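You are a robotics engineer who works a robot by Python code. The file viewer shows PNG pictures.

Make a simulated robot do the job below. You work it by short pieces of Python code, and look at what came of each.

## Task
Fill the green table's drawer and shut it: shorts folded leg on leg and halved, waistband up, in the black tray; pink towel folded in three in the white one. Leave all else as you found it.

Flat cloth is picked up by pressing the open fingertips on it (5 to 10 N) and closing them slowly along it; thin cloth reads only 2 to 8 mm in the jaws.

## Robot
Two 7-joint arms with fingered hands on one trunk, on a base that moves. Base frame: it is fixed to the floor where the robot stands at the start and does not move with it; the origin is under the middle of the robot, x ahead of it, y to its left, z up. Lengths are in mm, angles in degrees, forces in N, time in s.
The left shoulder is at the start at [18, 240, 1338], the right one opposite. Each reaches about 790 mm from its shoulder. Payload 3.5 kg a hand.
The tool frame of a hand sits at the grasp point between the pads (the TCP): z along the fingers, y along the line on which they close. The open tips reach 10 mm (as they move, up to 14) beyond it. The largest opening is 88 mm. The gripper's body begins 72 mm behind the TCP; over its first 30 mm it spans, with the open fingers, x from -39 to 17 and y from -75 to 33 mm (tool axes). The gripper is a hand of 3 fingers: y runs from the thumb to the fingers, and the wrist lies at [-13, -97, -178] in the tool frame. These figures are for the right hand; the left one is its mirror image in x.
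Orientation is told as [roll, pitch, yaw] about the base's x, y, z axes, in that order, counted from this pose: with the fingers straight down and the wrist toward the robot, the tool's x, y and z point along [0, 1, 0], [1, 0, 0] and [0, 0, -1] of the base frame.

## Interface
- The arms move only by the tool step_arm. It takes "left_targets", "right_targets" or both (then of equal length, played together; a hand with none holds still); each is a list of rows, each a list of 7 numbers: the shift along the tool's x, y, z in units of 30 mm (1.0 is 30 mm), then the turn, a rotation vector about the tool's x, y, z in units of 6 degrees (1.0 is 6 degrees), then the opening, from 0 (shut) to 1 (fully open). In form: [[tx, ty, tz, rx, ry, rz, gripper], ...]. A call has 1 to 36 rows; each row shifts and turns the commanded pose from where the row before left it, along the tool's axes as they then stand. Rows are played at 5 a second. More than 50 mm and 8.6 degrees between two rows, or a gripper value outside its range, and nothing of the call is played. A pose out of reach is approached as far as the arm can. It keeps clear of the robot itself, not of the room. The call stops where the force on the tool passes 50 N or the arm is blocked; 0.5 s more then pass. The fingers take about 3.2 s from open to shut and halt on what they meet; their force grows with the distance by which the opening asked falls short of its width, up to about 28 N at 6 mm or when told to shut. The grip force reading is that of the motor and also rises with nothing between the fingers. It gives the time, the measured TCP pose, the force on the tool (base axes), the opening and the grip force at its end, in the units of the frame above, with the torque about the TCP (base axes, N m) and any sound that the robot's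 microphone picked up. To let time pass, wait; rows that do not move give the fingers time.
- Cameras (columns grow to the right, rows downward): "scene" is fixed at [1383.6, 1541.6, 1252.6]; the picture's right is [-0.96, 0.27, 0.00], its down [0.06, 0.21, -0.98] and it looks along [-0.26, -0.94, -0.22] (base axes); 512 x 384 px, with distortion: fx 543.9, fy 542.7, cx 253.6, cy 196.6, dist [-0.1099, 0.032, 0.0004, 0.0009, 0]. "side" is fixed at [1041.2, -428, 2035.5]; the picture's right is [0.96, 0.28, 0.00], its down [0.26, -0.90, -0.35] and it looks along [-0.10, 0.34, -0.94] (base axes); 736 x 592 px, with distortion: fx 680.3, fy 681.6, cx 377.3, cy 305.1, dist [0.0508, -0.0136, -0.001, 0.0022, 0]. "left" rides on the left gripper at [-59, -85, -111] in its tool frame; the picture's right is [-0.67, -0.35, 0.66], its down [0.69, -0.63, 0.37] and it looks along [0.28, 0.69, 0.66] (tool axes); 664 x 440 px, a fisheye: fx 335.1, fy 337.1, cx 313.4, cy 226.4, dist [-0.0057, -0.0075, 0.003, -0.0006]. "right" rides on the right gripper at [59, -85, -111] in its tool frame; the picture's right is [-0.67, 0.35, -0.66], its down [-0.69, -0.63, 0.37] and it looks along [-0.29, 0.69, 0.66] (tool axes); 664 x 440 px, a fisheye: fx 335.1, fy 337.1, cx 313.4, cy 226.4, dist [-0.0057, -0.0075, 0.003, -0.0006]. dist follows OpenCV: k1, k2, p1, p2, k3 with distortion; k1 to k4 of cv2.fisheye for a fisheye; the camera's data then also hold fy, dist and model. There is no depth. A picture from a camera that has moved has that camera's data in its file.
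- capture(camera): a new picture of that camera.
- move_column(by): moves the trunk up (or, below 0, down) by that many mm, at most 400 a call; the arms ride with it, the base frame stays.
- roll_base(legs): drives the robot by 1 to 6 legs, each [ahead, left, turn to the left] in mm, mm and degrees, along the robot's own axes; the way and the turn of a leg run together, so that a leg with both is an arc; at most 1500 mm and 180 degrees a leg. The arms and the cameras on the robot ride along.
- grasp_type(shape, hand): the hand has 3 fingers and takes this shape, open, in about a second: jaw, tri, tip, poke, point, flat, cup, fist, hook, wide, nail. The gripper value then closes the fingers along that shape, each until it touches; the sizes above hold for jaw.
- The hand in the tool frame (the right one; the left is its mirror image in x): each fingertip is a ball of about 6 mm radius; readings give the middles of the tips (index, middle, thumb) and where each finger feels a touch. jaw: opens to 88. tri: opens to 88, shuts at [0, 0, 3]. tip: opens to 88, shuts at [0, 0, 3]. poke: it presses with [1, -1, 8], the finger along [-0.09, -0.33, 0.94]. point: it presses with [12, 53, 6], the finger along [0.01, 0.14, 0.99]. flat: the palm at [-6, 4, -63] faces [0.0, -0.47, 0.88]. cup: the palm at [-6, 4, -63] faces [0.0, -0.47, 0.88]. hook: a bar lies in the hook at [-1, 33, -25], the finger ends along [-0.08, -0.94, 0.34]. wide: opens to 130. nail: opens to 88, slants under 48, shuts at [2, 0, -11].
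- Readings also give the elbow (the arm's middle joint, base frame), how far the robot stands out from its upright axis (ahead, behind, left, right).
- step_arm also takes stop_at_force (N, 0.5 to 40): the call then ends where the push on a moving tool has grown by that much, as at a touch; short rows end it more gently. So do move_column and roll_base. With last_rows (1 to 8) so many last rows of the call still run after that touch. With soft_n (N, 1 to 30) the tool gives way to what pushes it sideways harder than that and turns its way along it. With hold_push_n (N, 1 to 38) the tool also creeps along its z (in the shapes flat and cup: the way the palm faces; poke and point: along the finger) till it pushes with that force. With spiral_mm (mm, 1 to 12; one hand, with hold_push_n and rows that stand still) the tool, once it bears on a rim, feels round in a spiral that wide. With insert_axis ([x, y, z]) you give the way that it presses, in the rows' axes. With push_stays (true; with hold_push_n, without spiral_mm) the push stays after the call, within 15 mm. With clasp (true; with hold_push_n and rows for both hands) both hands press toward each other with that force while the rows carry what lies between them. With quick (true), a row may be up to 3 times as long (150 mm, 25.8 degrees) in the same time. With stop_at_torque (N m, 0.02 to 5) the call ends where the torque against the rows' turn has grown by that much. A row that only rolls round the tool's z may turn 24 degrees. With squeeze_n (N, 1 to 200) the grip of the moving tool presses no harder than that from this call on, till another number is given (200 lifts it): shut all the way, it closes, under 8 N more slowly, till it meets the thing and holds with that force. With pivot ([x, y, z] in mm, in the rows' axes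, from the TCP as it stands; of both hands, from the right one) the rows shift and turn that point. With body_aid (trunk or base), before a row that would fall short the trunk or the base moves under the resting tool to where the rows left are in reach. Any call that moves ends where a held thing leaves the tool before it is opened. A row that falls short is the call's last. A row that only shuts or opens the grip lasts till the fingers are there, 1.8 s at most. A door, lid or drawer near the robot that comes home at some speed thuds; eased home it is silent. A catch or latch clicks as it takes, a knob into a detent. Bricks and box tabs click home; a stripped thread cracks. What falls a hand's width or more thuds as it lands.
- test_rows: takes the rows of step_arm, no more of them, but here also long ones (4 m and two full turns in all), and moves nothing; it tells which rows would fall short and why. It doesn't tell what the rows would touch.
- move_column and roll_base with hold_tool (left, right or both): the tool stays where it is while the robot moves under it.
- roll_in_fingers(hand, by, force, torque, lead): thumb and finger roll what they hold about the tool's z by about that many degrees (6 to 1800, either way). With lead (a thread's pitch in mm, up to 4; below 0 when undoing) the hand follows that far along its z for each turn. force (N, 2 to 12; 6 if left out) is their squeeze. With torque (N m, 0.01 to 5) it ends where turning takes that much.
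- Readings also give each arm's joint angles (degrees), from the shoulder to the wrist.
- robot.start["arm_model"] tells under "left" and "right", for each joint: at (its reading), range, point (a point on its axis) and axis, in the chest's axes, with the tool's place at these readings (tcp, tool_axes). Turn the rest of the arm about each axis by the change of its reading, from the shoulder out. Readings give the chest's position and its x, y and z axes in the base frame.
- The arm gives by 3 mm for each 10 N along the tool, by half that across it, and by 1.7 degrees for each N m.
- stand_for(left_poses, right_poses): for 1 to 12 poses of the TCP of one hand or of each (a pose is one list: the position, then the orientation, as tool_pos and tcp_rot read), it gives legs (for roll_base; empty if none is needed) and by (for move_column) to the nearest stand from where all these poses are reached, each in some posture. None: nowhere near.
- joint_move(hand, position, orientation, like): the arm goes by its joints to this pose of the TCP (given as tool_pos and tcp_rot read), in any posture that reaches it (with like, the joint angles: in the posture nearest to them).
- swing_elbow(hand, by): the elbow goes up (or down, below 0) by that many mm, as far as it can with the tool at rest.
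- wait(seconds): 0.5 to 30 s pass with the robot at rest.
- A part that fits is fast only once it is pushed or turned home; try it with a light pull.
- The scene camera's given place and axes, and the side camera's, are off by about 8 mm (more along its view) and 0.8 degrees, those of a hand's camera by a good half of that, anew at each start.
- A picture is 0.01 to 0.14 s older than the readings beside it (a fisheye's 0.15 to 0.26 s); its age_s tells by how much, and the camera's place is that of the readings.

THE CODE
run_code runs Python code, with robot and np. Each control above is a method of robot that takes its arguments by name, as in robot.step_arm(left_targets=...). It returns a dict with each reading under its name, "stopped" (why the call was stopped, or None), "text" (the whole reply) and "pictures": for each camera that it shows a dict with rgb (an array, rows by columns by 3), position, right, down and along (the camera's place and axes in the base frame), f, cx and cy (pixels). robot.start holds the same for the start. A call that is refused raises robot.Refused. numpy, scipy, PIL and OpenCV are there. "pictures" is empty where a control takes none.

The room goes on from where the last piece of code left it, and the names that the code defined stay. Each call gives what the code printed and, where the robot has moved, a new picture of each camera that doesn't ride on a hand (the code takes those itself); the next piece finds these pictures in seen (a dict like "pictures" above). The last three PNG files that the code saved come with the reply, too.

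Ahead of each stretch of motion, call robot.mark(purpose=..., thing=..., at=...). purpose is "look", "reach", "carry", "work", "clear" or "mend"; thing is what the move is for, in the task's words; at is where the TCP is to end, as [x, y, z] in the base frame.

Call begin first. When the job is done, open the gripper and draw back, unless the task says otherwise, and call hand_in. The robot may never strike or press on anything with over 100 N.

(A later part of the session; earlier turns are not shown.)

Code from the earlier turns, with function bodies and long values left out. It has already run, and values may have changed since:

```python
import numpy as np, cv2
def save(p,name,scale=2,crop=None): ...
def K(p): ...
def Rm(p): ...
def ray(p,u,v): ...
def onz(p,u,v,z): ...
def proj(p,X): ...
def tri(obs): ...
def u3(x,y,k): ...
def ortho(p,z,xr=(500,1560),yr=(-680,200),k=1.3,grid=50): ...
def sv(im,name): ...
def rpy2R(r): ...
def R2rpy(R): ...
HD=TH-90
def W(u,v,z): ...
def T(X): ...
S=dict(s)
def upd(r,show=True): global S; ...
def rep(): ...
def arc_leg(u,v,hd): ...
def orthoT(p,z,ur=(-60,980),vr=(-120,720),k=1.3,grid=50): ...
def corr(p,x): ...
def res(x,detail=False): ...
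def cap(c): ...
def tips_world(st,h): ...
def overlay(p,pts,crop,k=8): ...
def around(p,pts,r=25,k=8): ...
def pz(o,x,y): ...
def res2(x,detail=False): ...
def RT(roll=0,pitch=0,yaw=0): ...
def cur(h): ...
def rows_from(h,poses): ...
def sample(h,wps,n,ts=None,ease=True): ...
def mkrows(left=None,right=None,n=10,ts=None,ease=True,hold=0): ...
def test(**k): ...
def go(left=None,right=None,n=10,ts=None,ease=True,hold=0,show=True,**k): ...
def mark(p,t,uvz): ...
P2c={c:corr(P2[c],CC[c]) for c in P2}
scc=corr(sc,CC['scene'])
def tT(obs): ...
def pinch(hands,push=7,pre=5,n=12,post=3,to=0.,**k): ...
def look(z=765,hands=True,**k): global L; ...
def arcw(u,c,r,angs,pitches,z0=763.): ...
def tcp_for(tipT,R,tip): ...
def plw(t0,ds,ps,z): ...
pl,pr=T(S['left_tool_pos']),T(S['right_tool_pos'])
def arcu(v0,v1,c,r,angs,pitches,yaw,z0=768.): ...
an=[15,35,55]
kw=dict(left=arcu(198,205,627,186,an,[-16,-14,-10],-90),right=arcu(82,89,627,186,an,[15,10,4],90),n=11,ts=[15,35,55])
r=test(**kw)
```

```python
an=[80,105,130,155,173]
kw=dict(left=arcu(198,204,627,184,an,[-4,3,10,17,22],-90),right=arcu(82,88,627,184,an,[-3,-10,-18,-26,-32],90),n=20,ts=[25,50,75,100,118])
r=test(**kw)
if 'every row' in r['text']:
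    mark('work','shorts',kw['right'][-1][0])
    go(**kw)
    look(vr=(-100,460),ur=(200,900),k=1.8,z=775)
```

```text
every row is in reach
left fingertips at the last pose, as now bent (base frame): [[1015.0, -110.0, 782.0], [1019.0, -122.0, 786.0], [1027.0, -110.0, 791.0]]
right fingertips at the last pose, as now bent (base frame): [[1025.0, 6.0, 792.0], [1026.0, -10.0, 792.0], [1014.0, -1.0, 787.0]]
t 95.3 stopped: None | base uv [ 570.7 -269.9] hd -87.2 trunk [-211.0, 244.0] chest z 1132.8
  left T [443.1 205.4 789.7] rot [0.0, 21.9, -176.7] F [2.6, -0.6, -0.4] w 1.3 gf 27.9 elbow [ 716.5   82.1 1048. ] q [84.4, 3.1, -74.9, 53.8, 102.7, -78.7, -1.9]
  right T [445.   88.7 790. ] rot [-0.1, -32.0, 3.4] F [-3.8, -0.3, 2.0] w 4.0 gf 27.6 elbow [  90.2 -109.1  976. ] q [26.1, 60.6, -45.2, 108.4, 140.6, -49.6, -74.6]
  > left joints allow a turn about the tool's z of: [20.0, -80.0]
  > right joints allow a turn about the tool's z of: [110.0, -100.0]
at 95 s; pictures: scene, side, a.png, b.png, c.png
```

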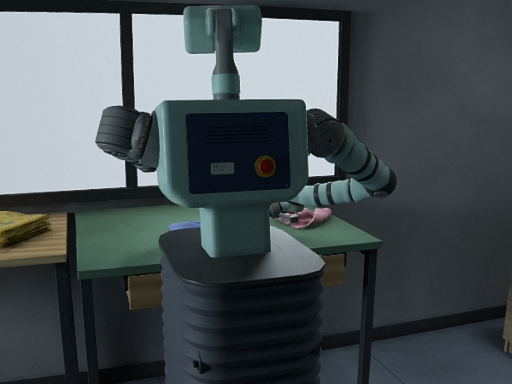

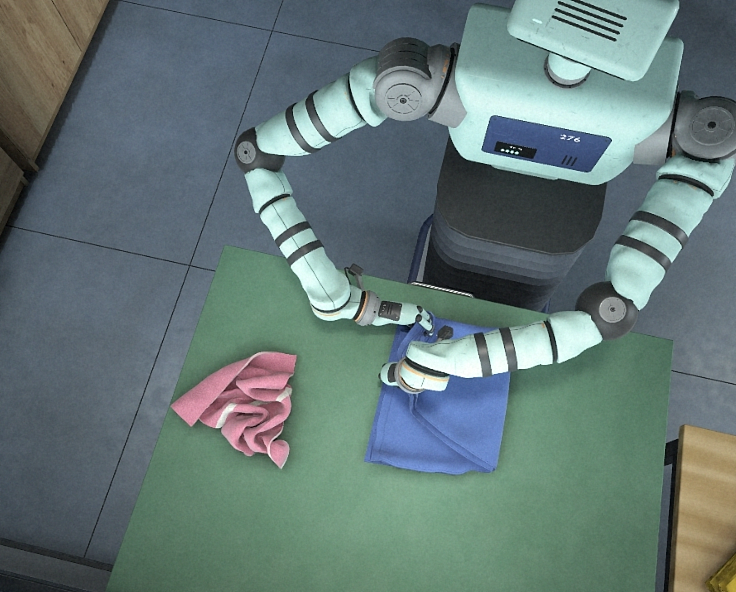

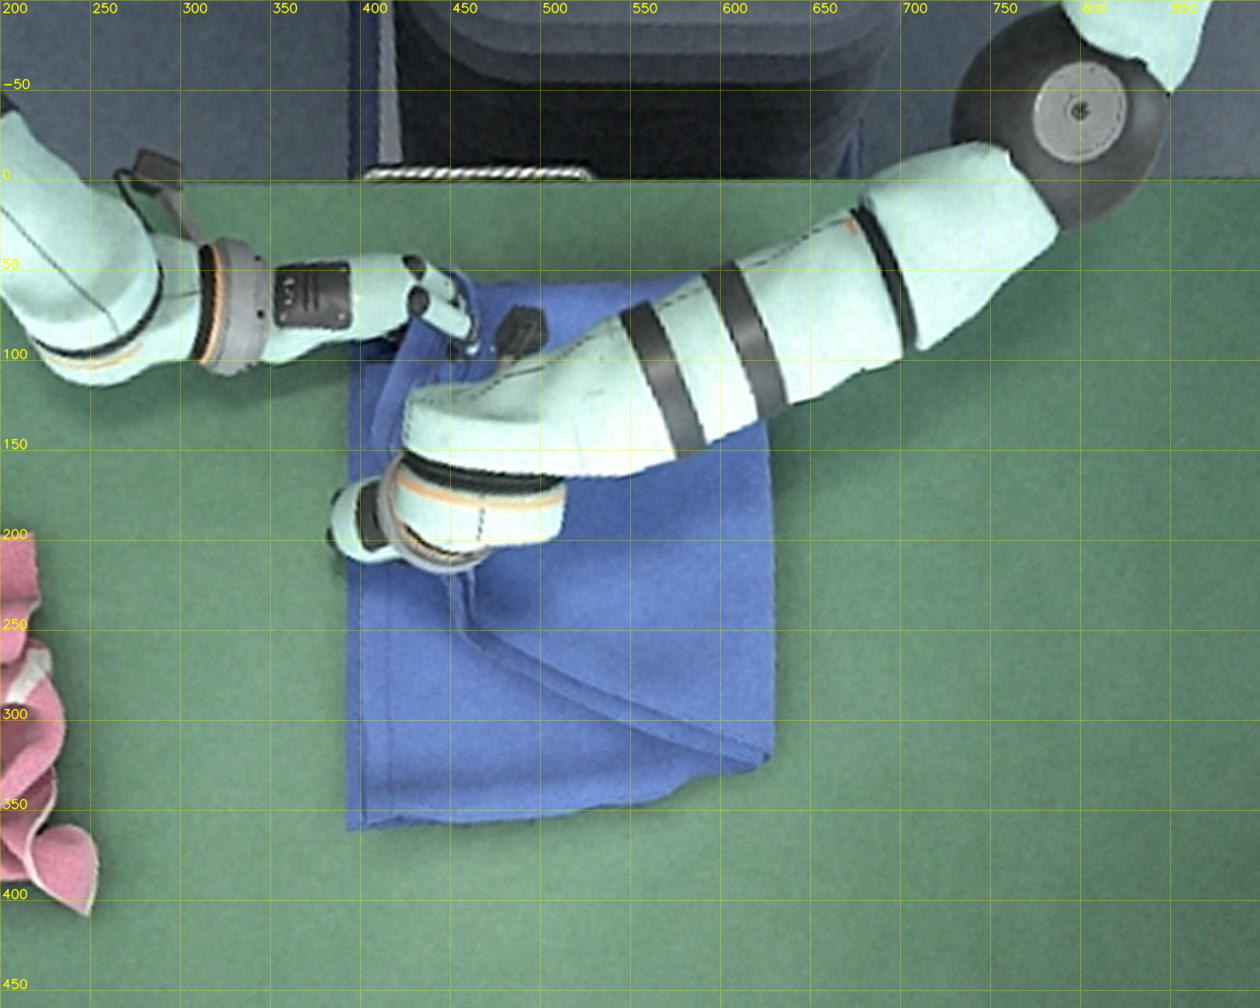

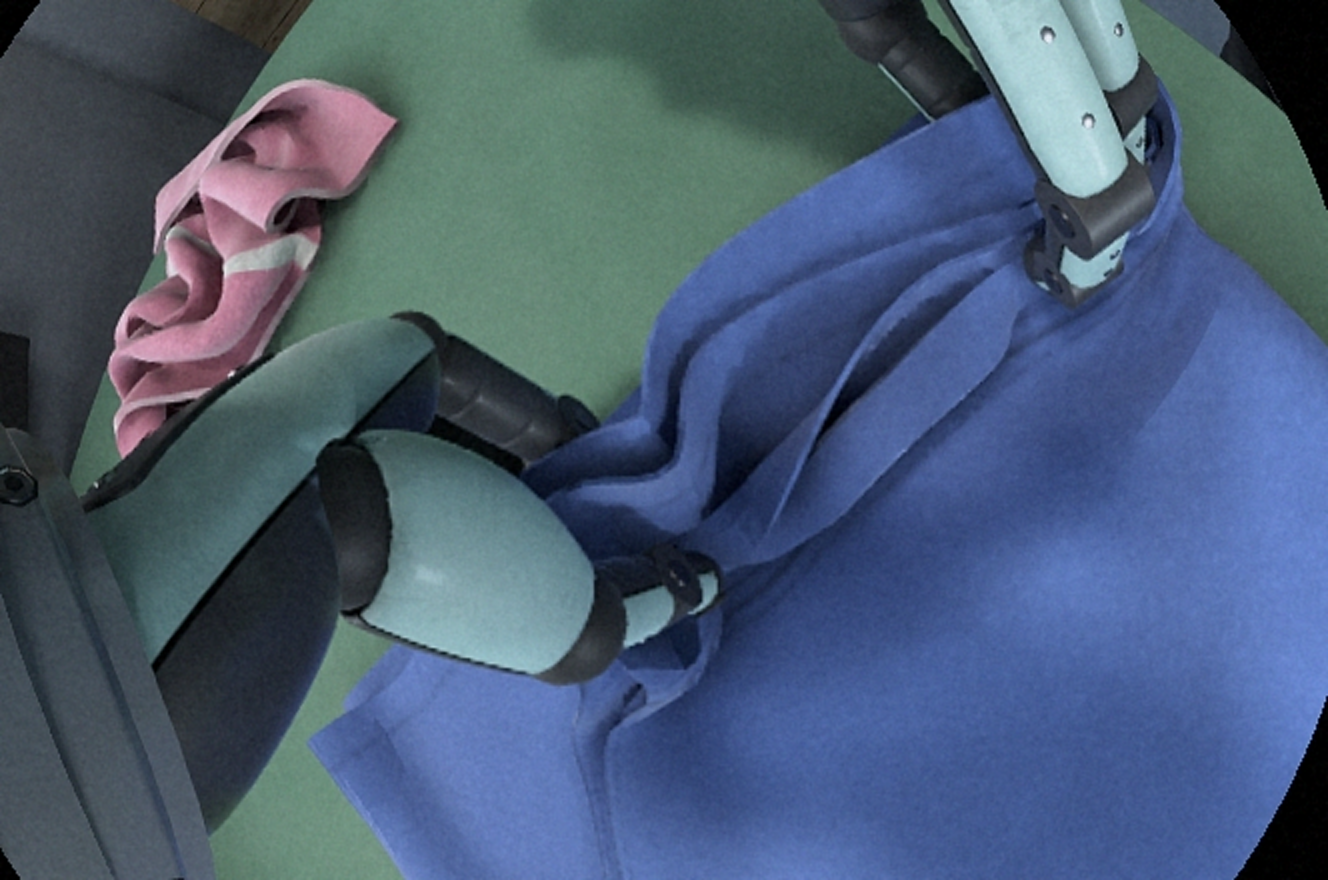

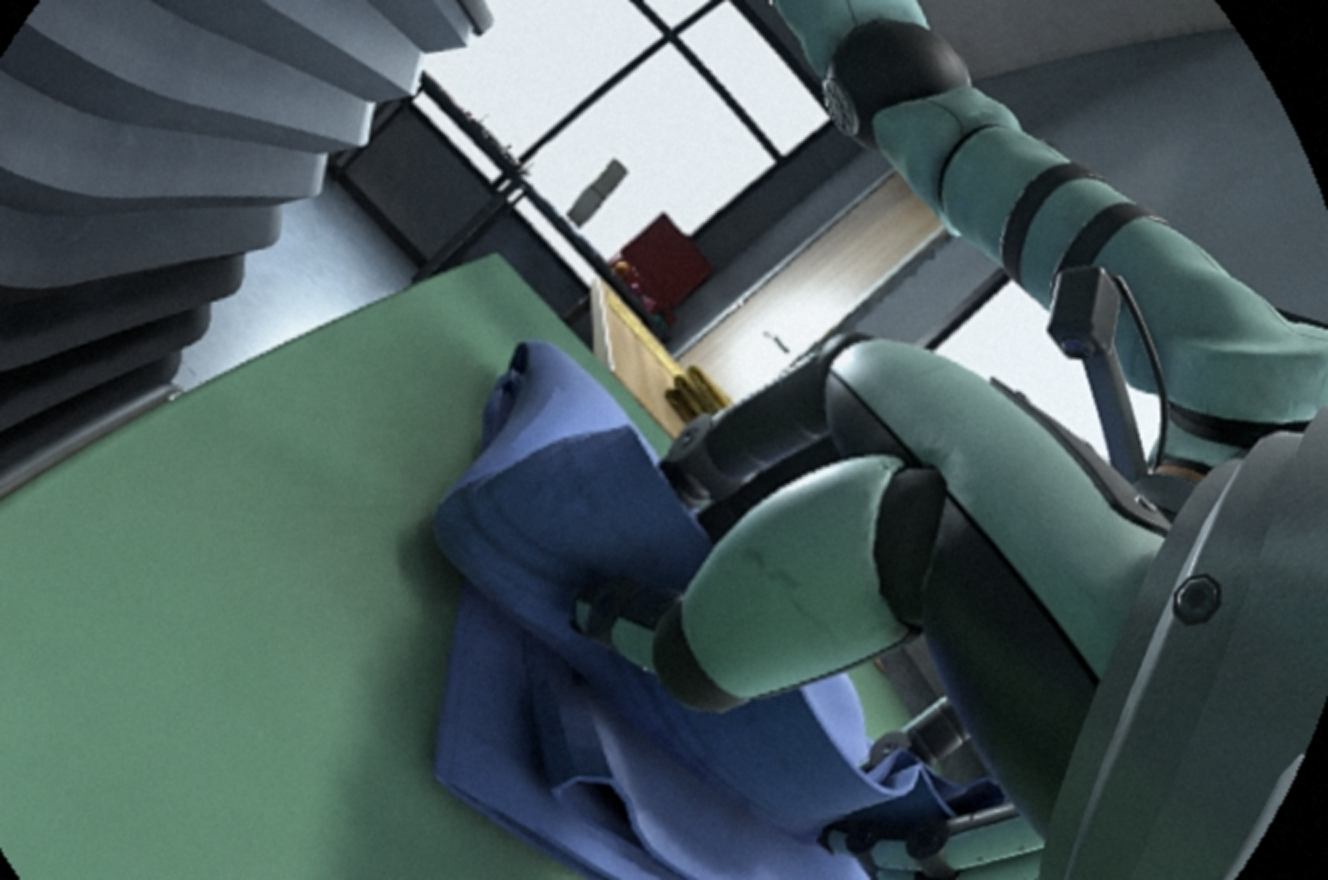

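```python
def tipy(g): return float(np.interp(g,[0,.2,.64,1],[6.5,10,34.3,50]))
def wp_tip(tipT,R,g,side): return (tcp_for(tipT,R,[0,side*tipy(g),3]),R,g)
kw=dict(left=[wp_tip((464,205,789),RT(0,0,-90),.35,-1),wp_tip((462,205,785),RT(0,-18,-90),.55,-1),wp_tip((412,206,786),RT(0,-22,-90),.6,-1),wp_tip((392,206,815),RT(0,-22,-90),.6,-1)],
        right=[wp_tip((464,88,791),RT(0,-6,90),.35,1),wp_tip((462,88,786),RT(0,14,90),.55,1),wp_tip((412,89,787),RT(0,18,90),.6,1),wp_tip((392,89,816),RT(0,18,90),.6,1)],n=24,ts=[1.2,2.2,3.6,4.4],ease=False)
r=test(**kw)
if 'every row' in r['text']:
    mark('clear','shorts',kw['right'][-1][0])
    go(**kw)
    look(vr=(-100,460),ur=(200,900),k=1.8,z=775)
```

```text
every row is in reach
left fingertips at the last pose, as now bent (base frame): [[933.0, -116.0, 829.0], [940.0, -127.0, 829.0], [946.0, -115.0, 826.0]]
right fingertips at the last pose, as now bent (base frame): [[941.0, 1.0, 822.0], [942.0, -15.0, 823.0], [931.0, -6.0, 830.0]]
t 100.7 stopped: None | base uv [ 570.7 -269.9] hd -87.2 trunk [-211.0, 244.0] chest z 1133.1
  left T [364.1 206.  829.5] rot [0.0, -21.6, -176.6] F [1.1, 0.1, -2.3] w 53.5 gf 0.0 elbow [761.9  59.6 979. ] q [67.5, 6.7, -56.9, 63.4, 101.7, -47.9, -33.0]
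  right T [362.9  89.5 828.5] rot [0.0, 17.8, 3.1] F [-0.8, 0.3, -0.7] w 53.2 gf 0.0 elbow [  84.7  -27.3 1121. ] q [67.1, 75.9, -76.2, 127.3, 101.2, -64.9, -7.6]
  > left joints allow a turn about the tool's z of: [40.0, -10.0]
  > right joints allow a turn about the tool's z of: [100.0, -90.0]
at 101 s; pictures: scene, side, a.png, b.png, c.png
```

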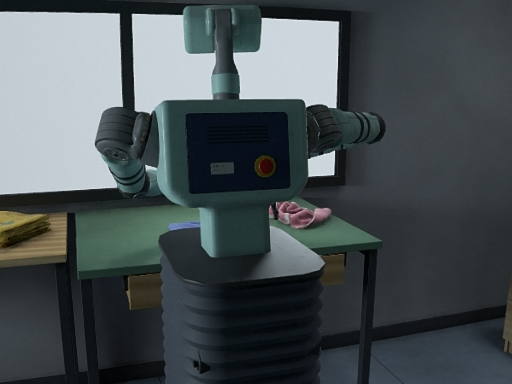

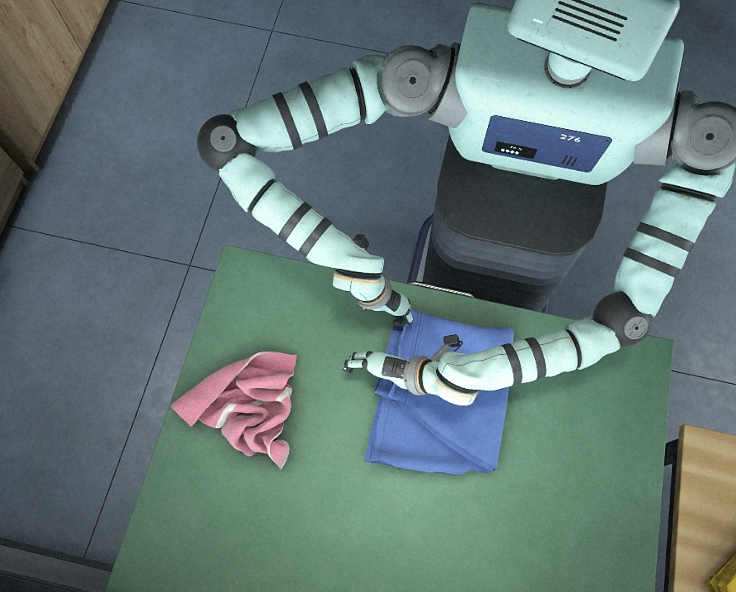

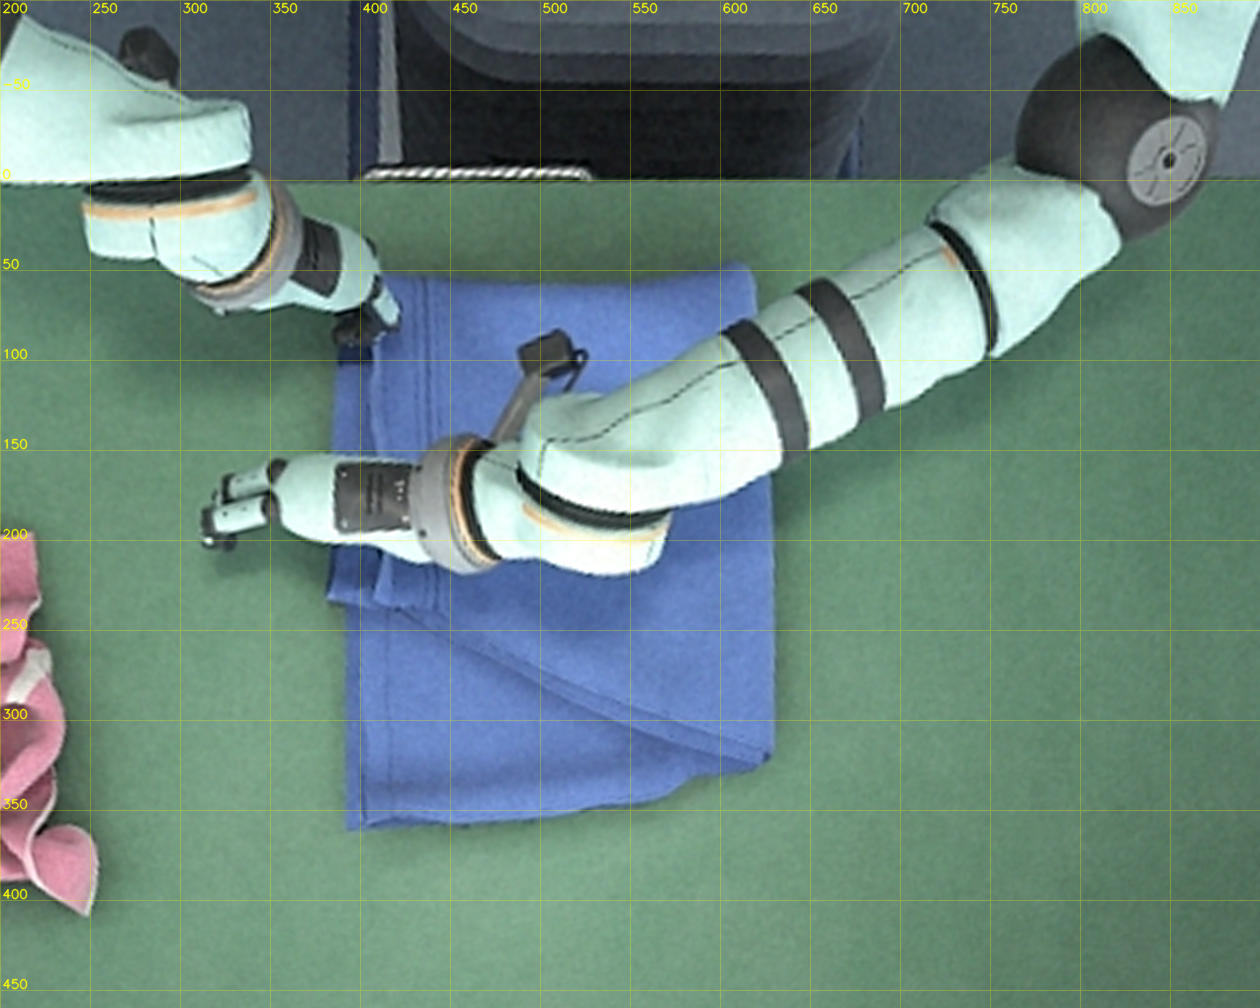

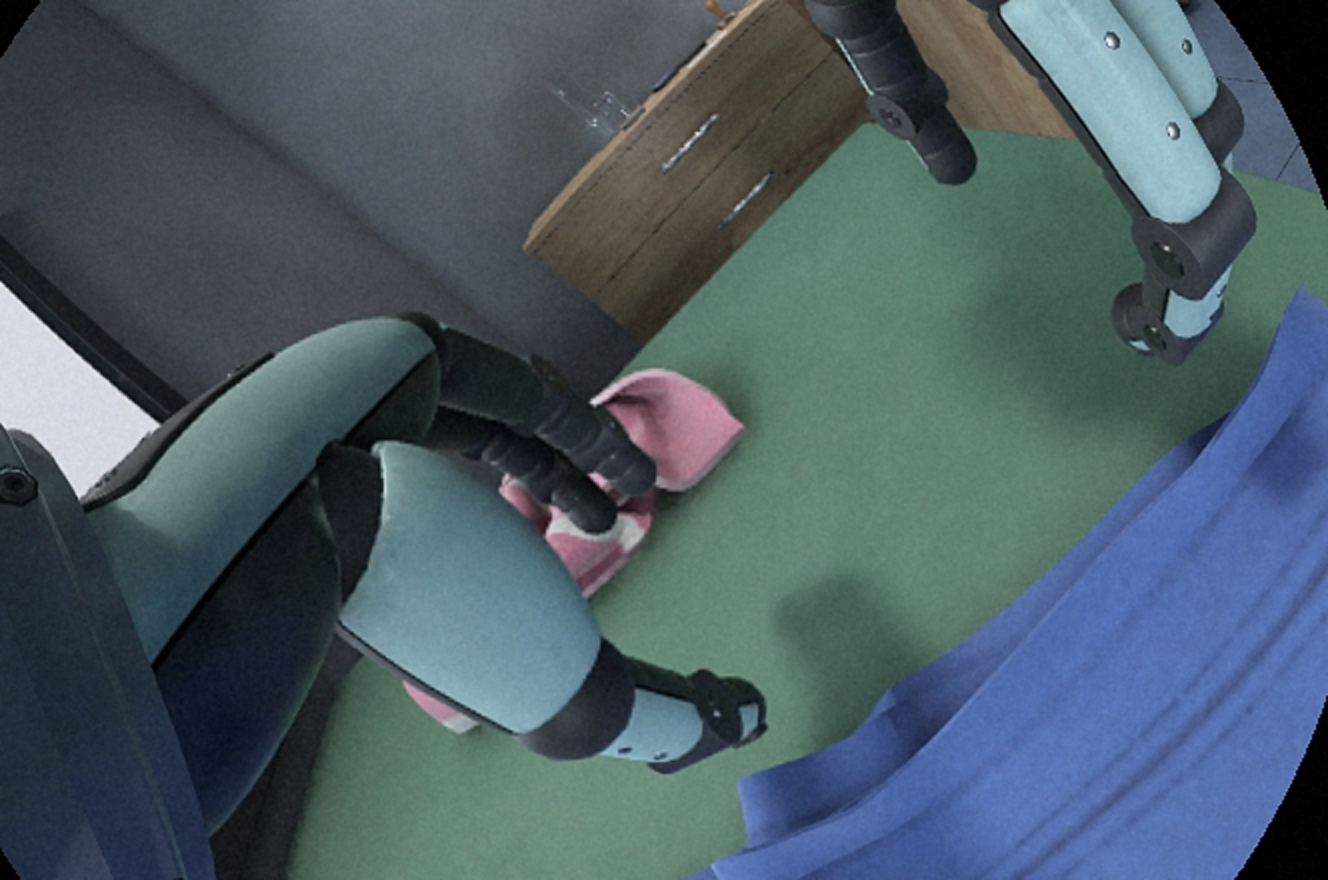

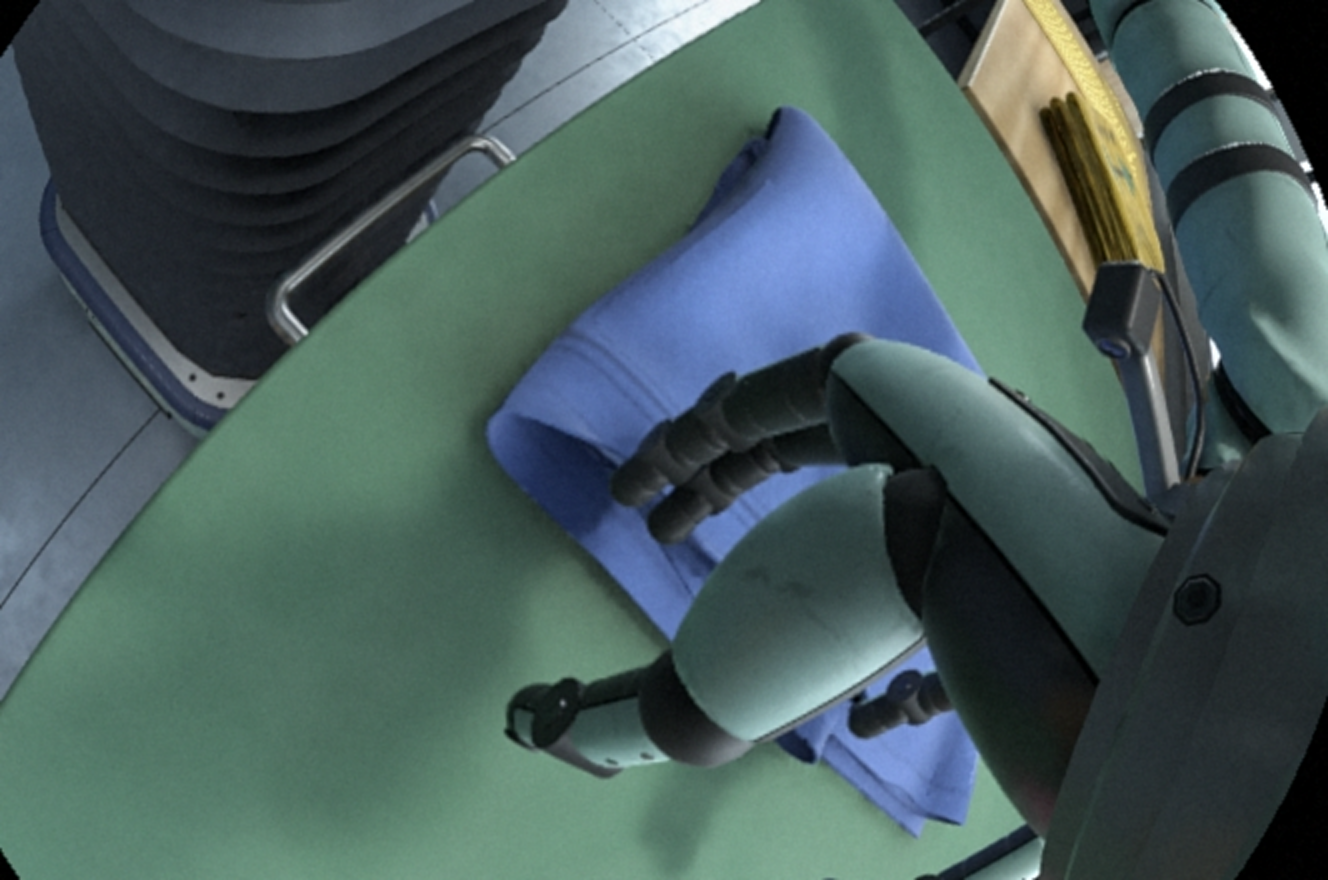

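```python
mark('reach','drawer',(467,-40,684))
upd(robot.roll_base(legs=[arc_leg(655,-795,HD)]))
upd(robot.move_column(by=-110))
print(S['stands out'],T(S['chest position']),S['chest axes'])
look(vr=(-500,460),ur=(0,950),k=1.3,z=775)
```

```text
t 103.9 stopped: None | base uv [ 656.6 -798.4] hd -86.7 trunk [-211.0, 244.0] chest z 1133.0
  left T [ 451.  -318.7  828.3] rot [-0.1, -21.6, -176.0] F [1.1, 0.2, -0.3] w 53.5 gf 0.0 elbow [ 847.6 -470.4  979. ] q [67.5, 6.6, -56.8, 63.1, 101.8, -47.9, -33.2]
  right T [ 448.8 -435.3  827.5] rot [0.2, 17.8, 3.6] F [-0.5, 0.6, 0.2] w 53.2 gf 0.0 elbow [ 170.  -551.4 1120. ] q [67.1, 75.8, -76.2, 127.1, 101.2, -64.9, -7.7]
t 105.8 stopped: None | base uv [ 656.6 -798.1] hd -86.7 trunk [-101.0, 354.0] chest z 1010.0
  left T [ 451.6 -320.4  721.2] rot [0.2, -21.6, -176.0] F [0.2, 0.3, 0.3] w 53.5 gf 0.1 elbow [ 866.6 -434.3  821. ] q [70.2, 11.1, -52.5, 81.3, 84.8, -53.6, -13.8]
  right T [ 448.5 -437.4  720.3] rot [0.2, 18.0, 3.7] F [0.6, -0.2, -1.1] w 53.2 gf 0.1 elbow [ 152.8 -529.3  990. ] q [65.7, 83.4, -63.5, 139.5, 99.7, -70.3, 1.0]
[540.0, 240.0, 300.0, 570.0] [ 654.8 -728.4 1010. ] [[0.0589, -0.9437, -0.3255], [0.9981, 0.0619, 0.0013], [0.0189, -0.3249, 0.9455]]
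at 106 s; pictures: scene, side, a.png, b.png, c.png
```

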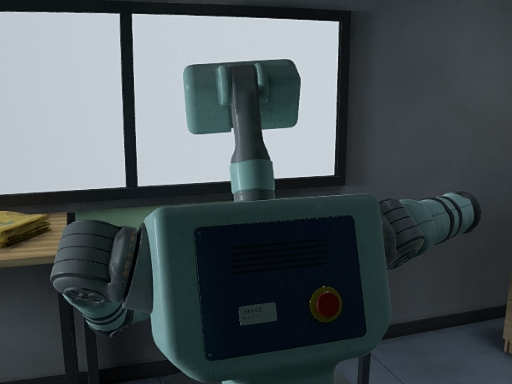

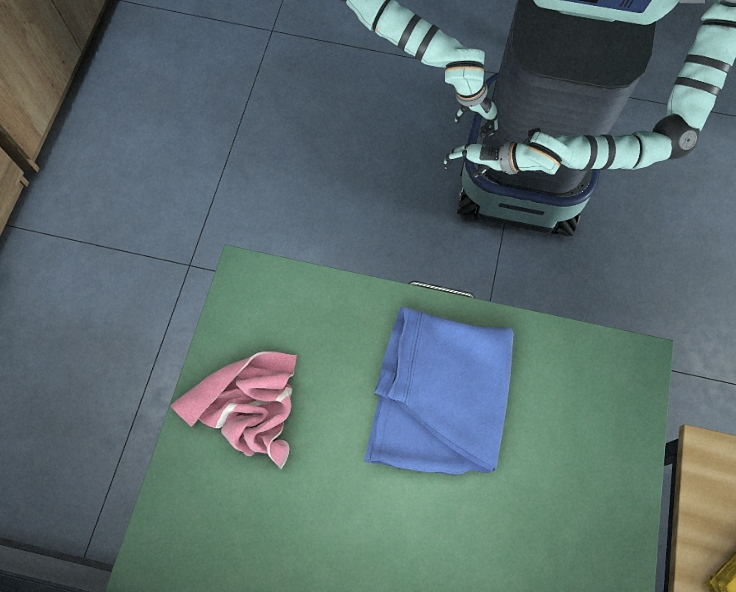

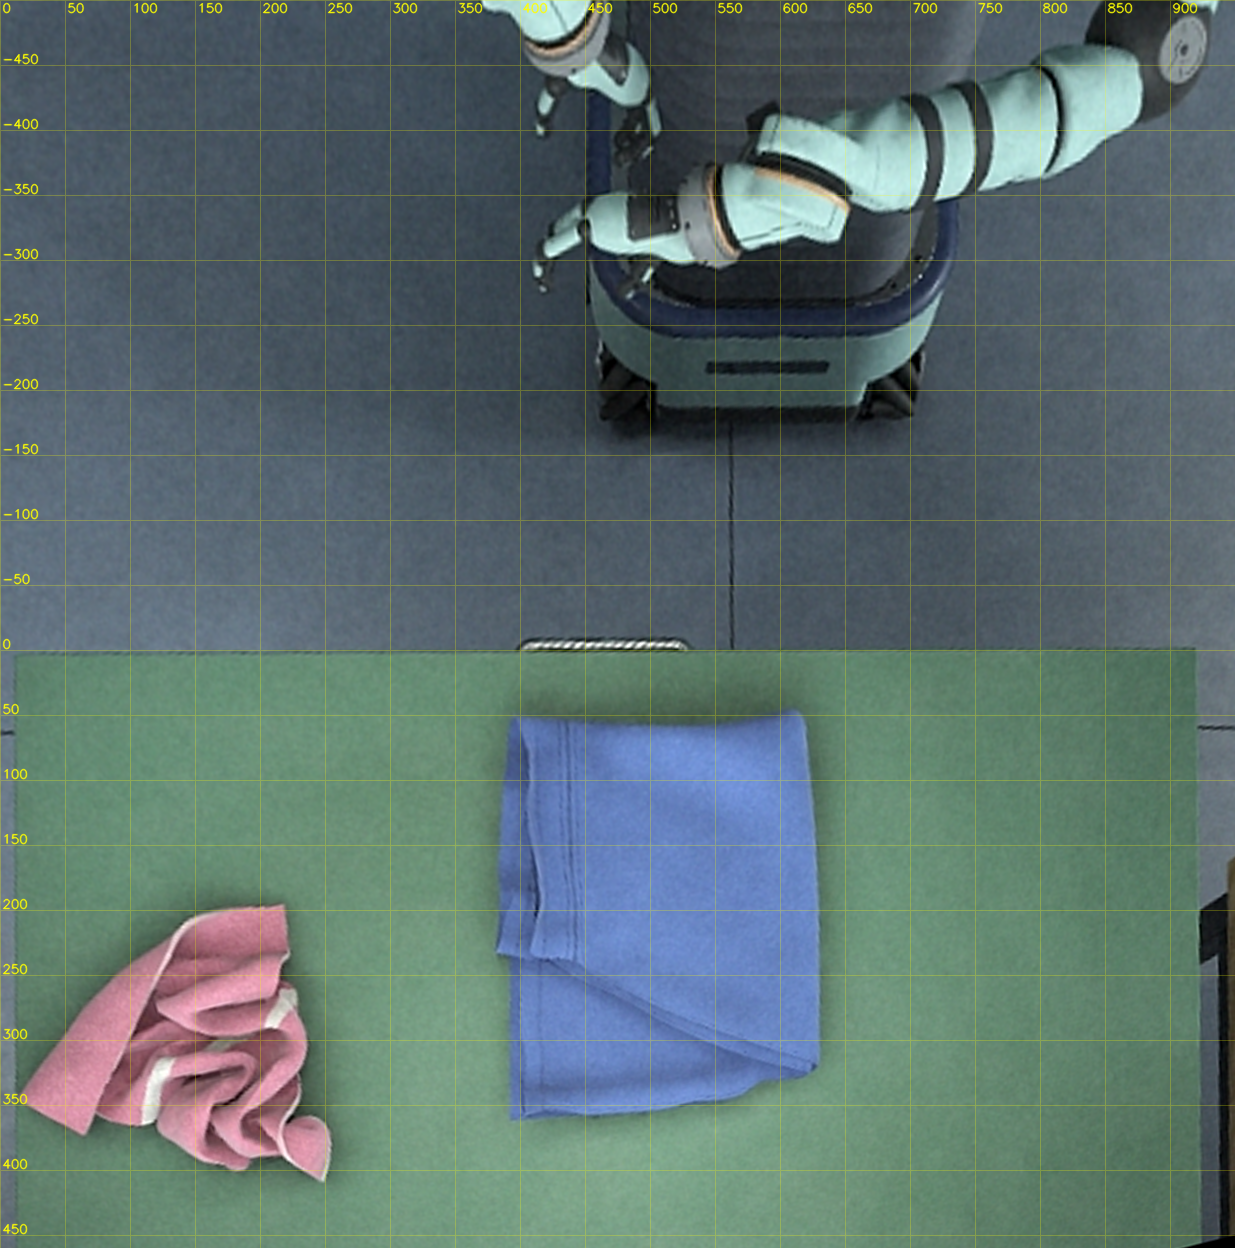

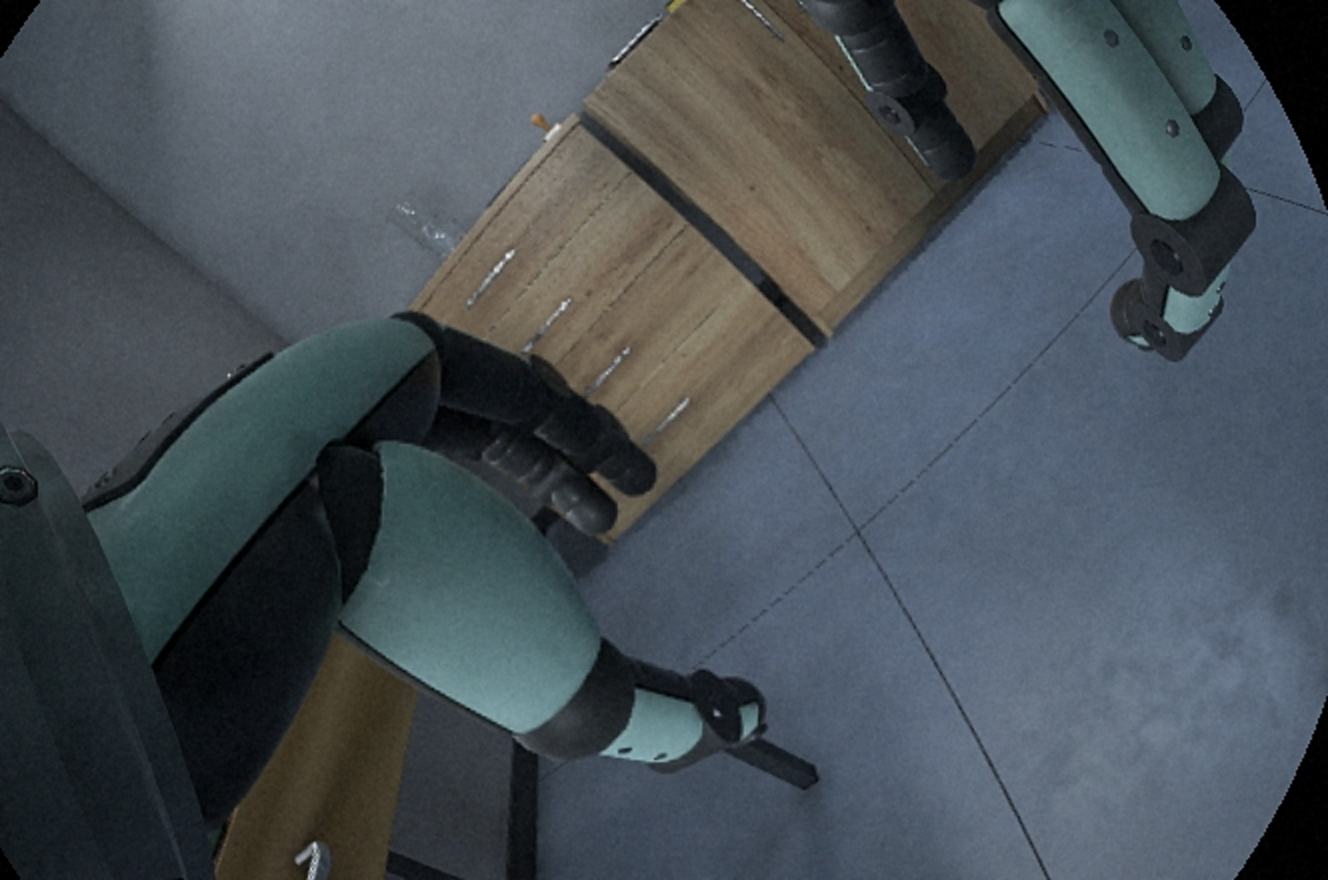

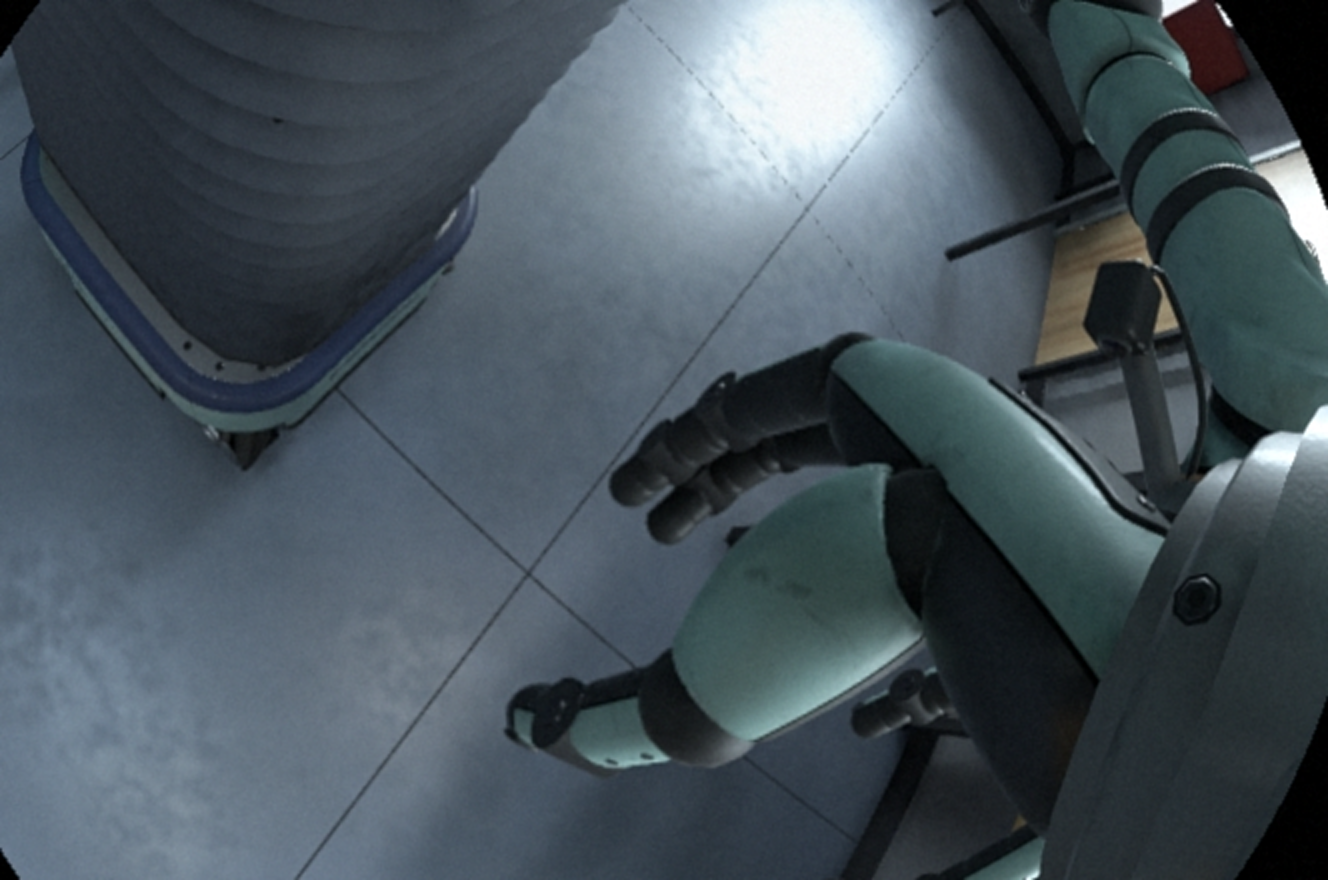

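```python
kw=dict(left=[((640,-290,790),RT(0,-18,-50),.75),((735,-235,830),RT(0,-15,-10),.9),((745,-220,835),RT(0,-15,0),1.)],
        right=[((440,-410,722),RT(0,4,62),.55),((455,-255,730),RT(0,-28,22),.48),((467,-92,730),RT(0,-45,0),.42)],n=22,ts=[1.3,2.6,3.8])
r=test(**kw)
if 'every row' in r['text']:
    go(**kw)
    look(vr=(-300,460),ur=(0,950),k=1.3,z=684)
```

```text
every row is in reach
left fingertips at the last pose, as now bent (base frame): [[1296.0, 292.0, 837.0], [1310.0, 293.0, 837.0], [1297.0, 356.0, 822.0]]
right fingertips at the last pose, as now bent (base frame): [[1035.0, 157.0, 749.0], [1021.0, 157.0, 750.0], [1028.0, 203.0, 704.0]]
t 111.3 stopped: None | base uv [ 656.6 -798.1] hd -86.7 trunk [-101.0, 354.0] chest z 1010.0
  left T [ 744.4 -218.8  833.2] rot [-0.2, -14.8, -87.0] F [0.8, -0.1, -0.9] w 86.7 gf 0.0 elbow [ 982.5 -447.9  825. ] q [62.3, 30.8, -32.0, 120.4, 56.5, -126.7, 97.8]
  right T [466.7 -91.9 729.4] rot [0.4, -45.1, -87.0] F [-4.2, 2.5, 0.3] w 37.4 gf 0.1 elbow [ 296.  -529.3  766. ] q [42.0, 32.2, -26.2, 93.9, -16.0, -47.2, 78.5]
  > left joints allow a turn about the tool's z of: [320.0, -60.0]
  > right joints allow a turn about the tool's z of: [90.0, -310.0]
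at 111 s; pictures: scene, side, a.png, b.png, c.png
```

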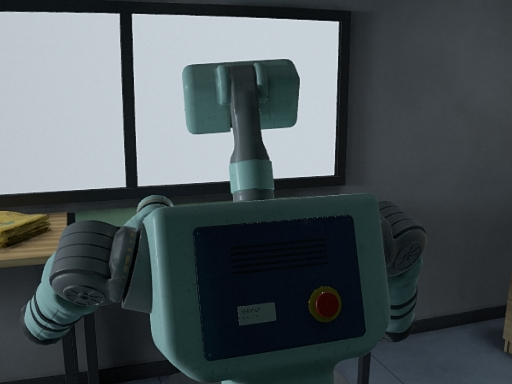

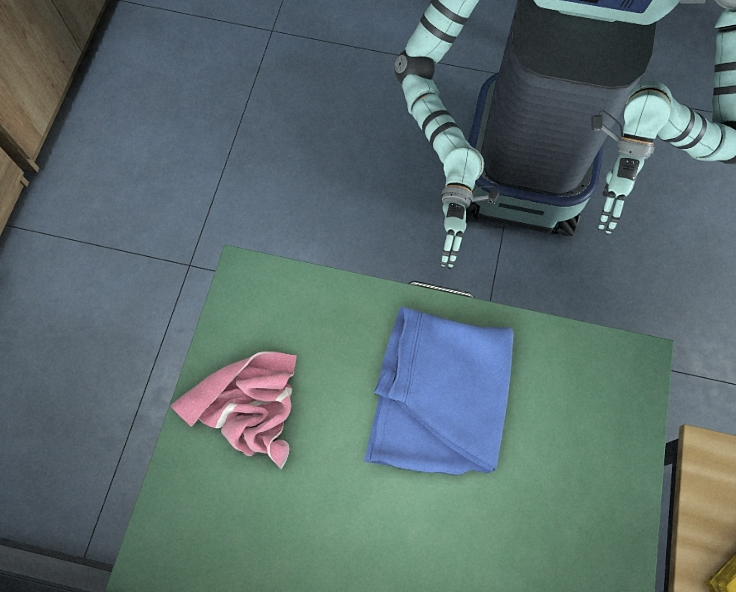

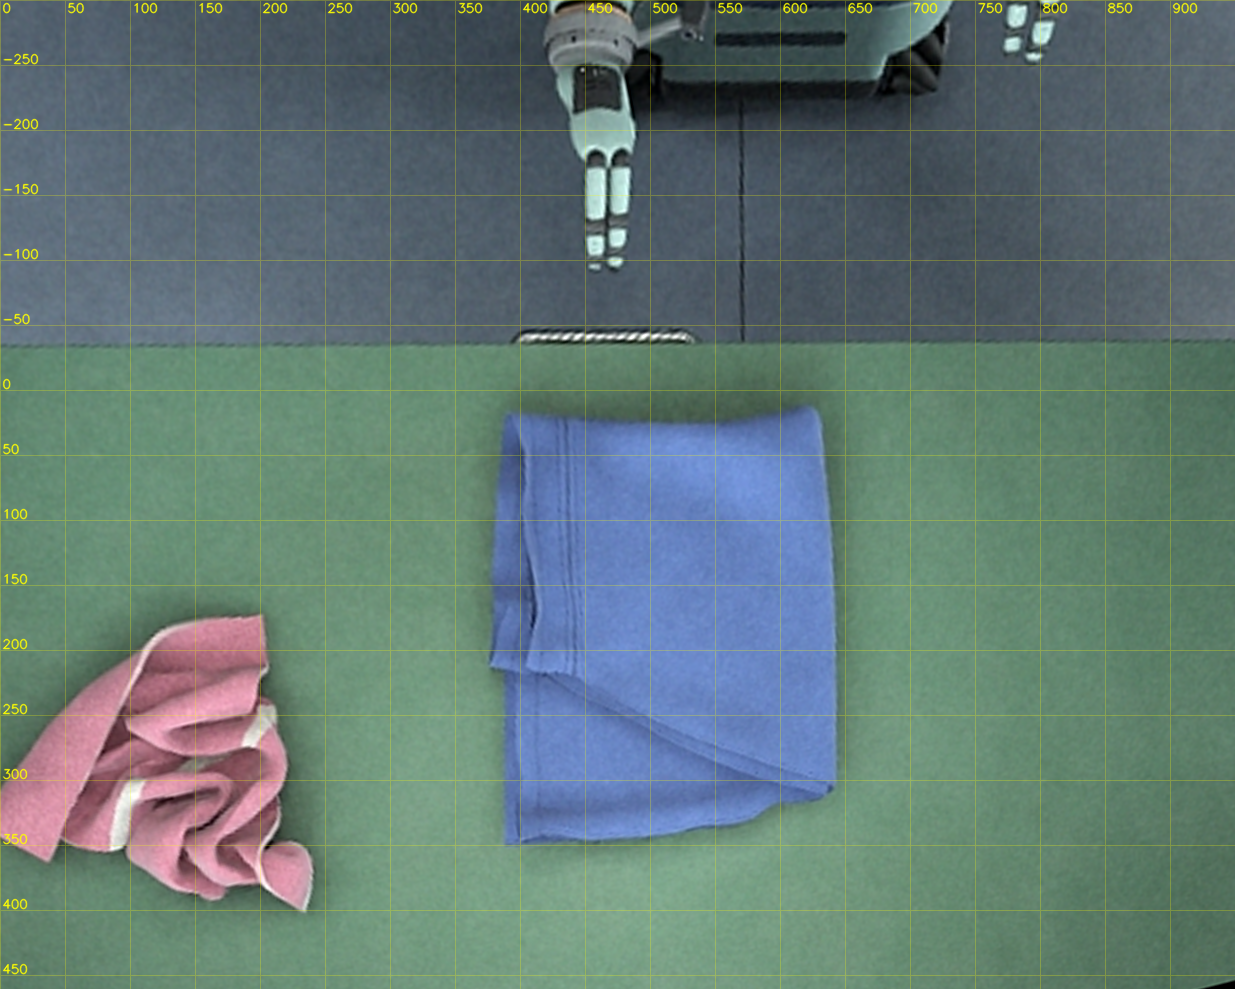

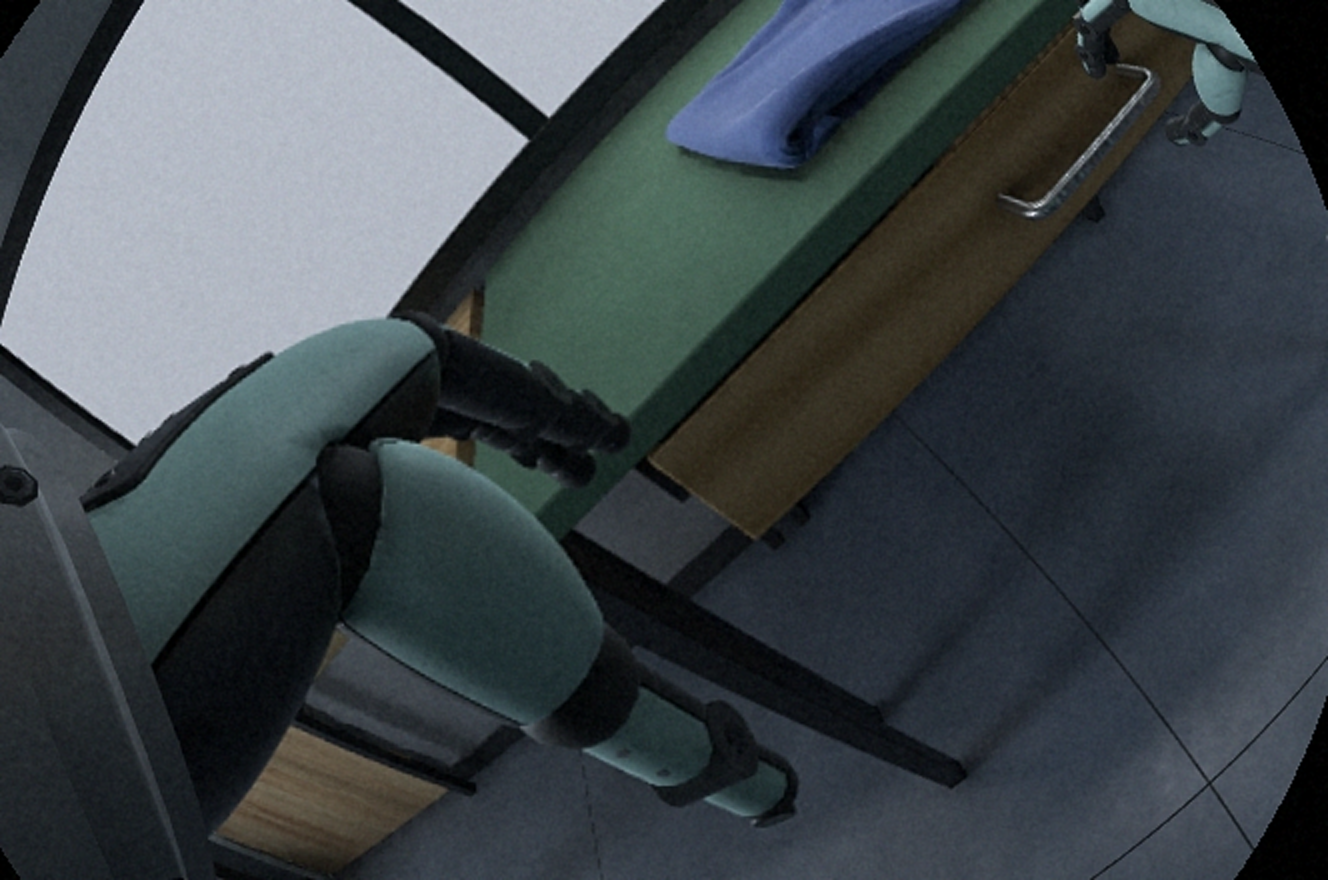

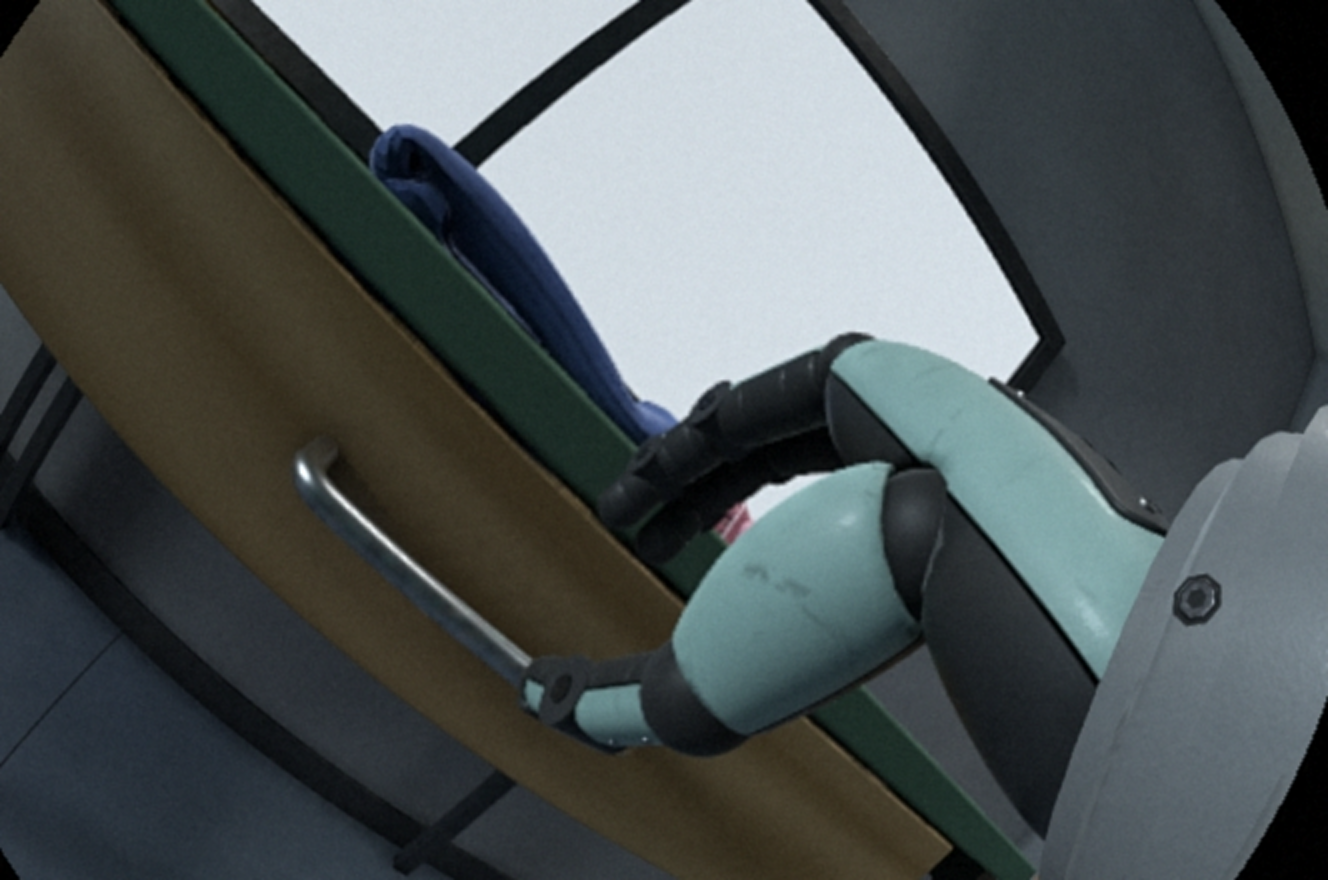

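```python
def rayT(p,u,v,k=2):
    o,d=ray(p,*u3(u,v,k)); oT=T(o); return oT,T(o+d)-oT
A=[];b=[]
for p,u,v in [(L['right'],352,531),(L['right'],500,652),(L['left'],1062,190),(L['left'],1128,107),(L['side'],885,578),(P2c['right'],150,466),(P2c['left'],1212,528)]:
    o,d=rayT(p,u,v); n=np.array([d[2],-d[1]]); n/=np.linalg.norm(n); A.append(n); b.append(n@o[1:])
x=np.linalg.lstsq(np.array(A),np.array(b),rcond=None)[0]; print(x,np.array(A)@x-b)
x=np.linalg.lstsq(np.array(A[:5]),np.array(b[:5]),rcond=None)[0]; print(x)
print('drawer front corners',tT([(L['left'],650,460,2),(scc,385,828,3)]),tT([(L['left'],755,539,2),(scc,392,928,3)]),tT([(L['right'],953,846,2),(scc,1034,762,3)]))
print('bundle fold corner top',tT([(L['right'],405,127,2),(L['left'],797,110,2)]))
```

```text
[-41.8 684.9] [-2.3 -0.4  0.5  3.5  0.8  0.  -2.4]
[-40.1 684.3]
drawer front corners (array([794.6,  -0.9, 727.9]), [0.5, 0.5]) (array([794.2,  -4.8, 630.7]), [0.3, 0.3]) (array([142.4, -10.5, 730.5]), [2.9, 2.9])
bundle fold corner top (array([598.3,  31.3, 790.8]), [10.0, 10.0])
at 111 s; pictures: none, as the robot has not moved
```

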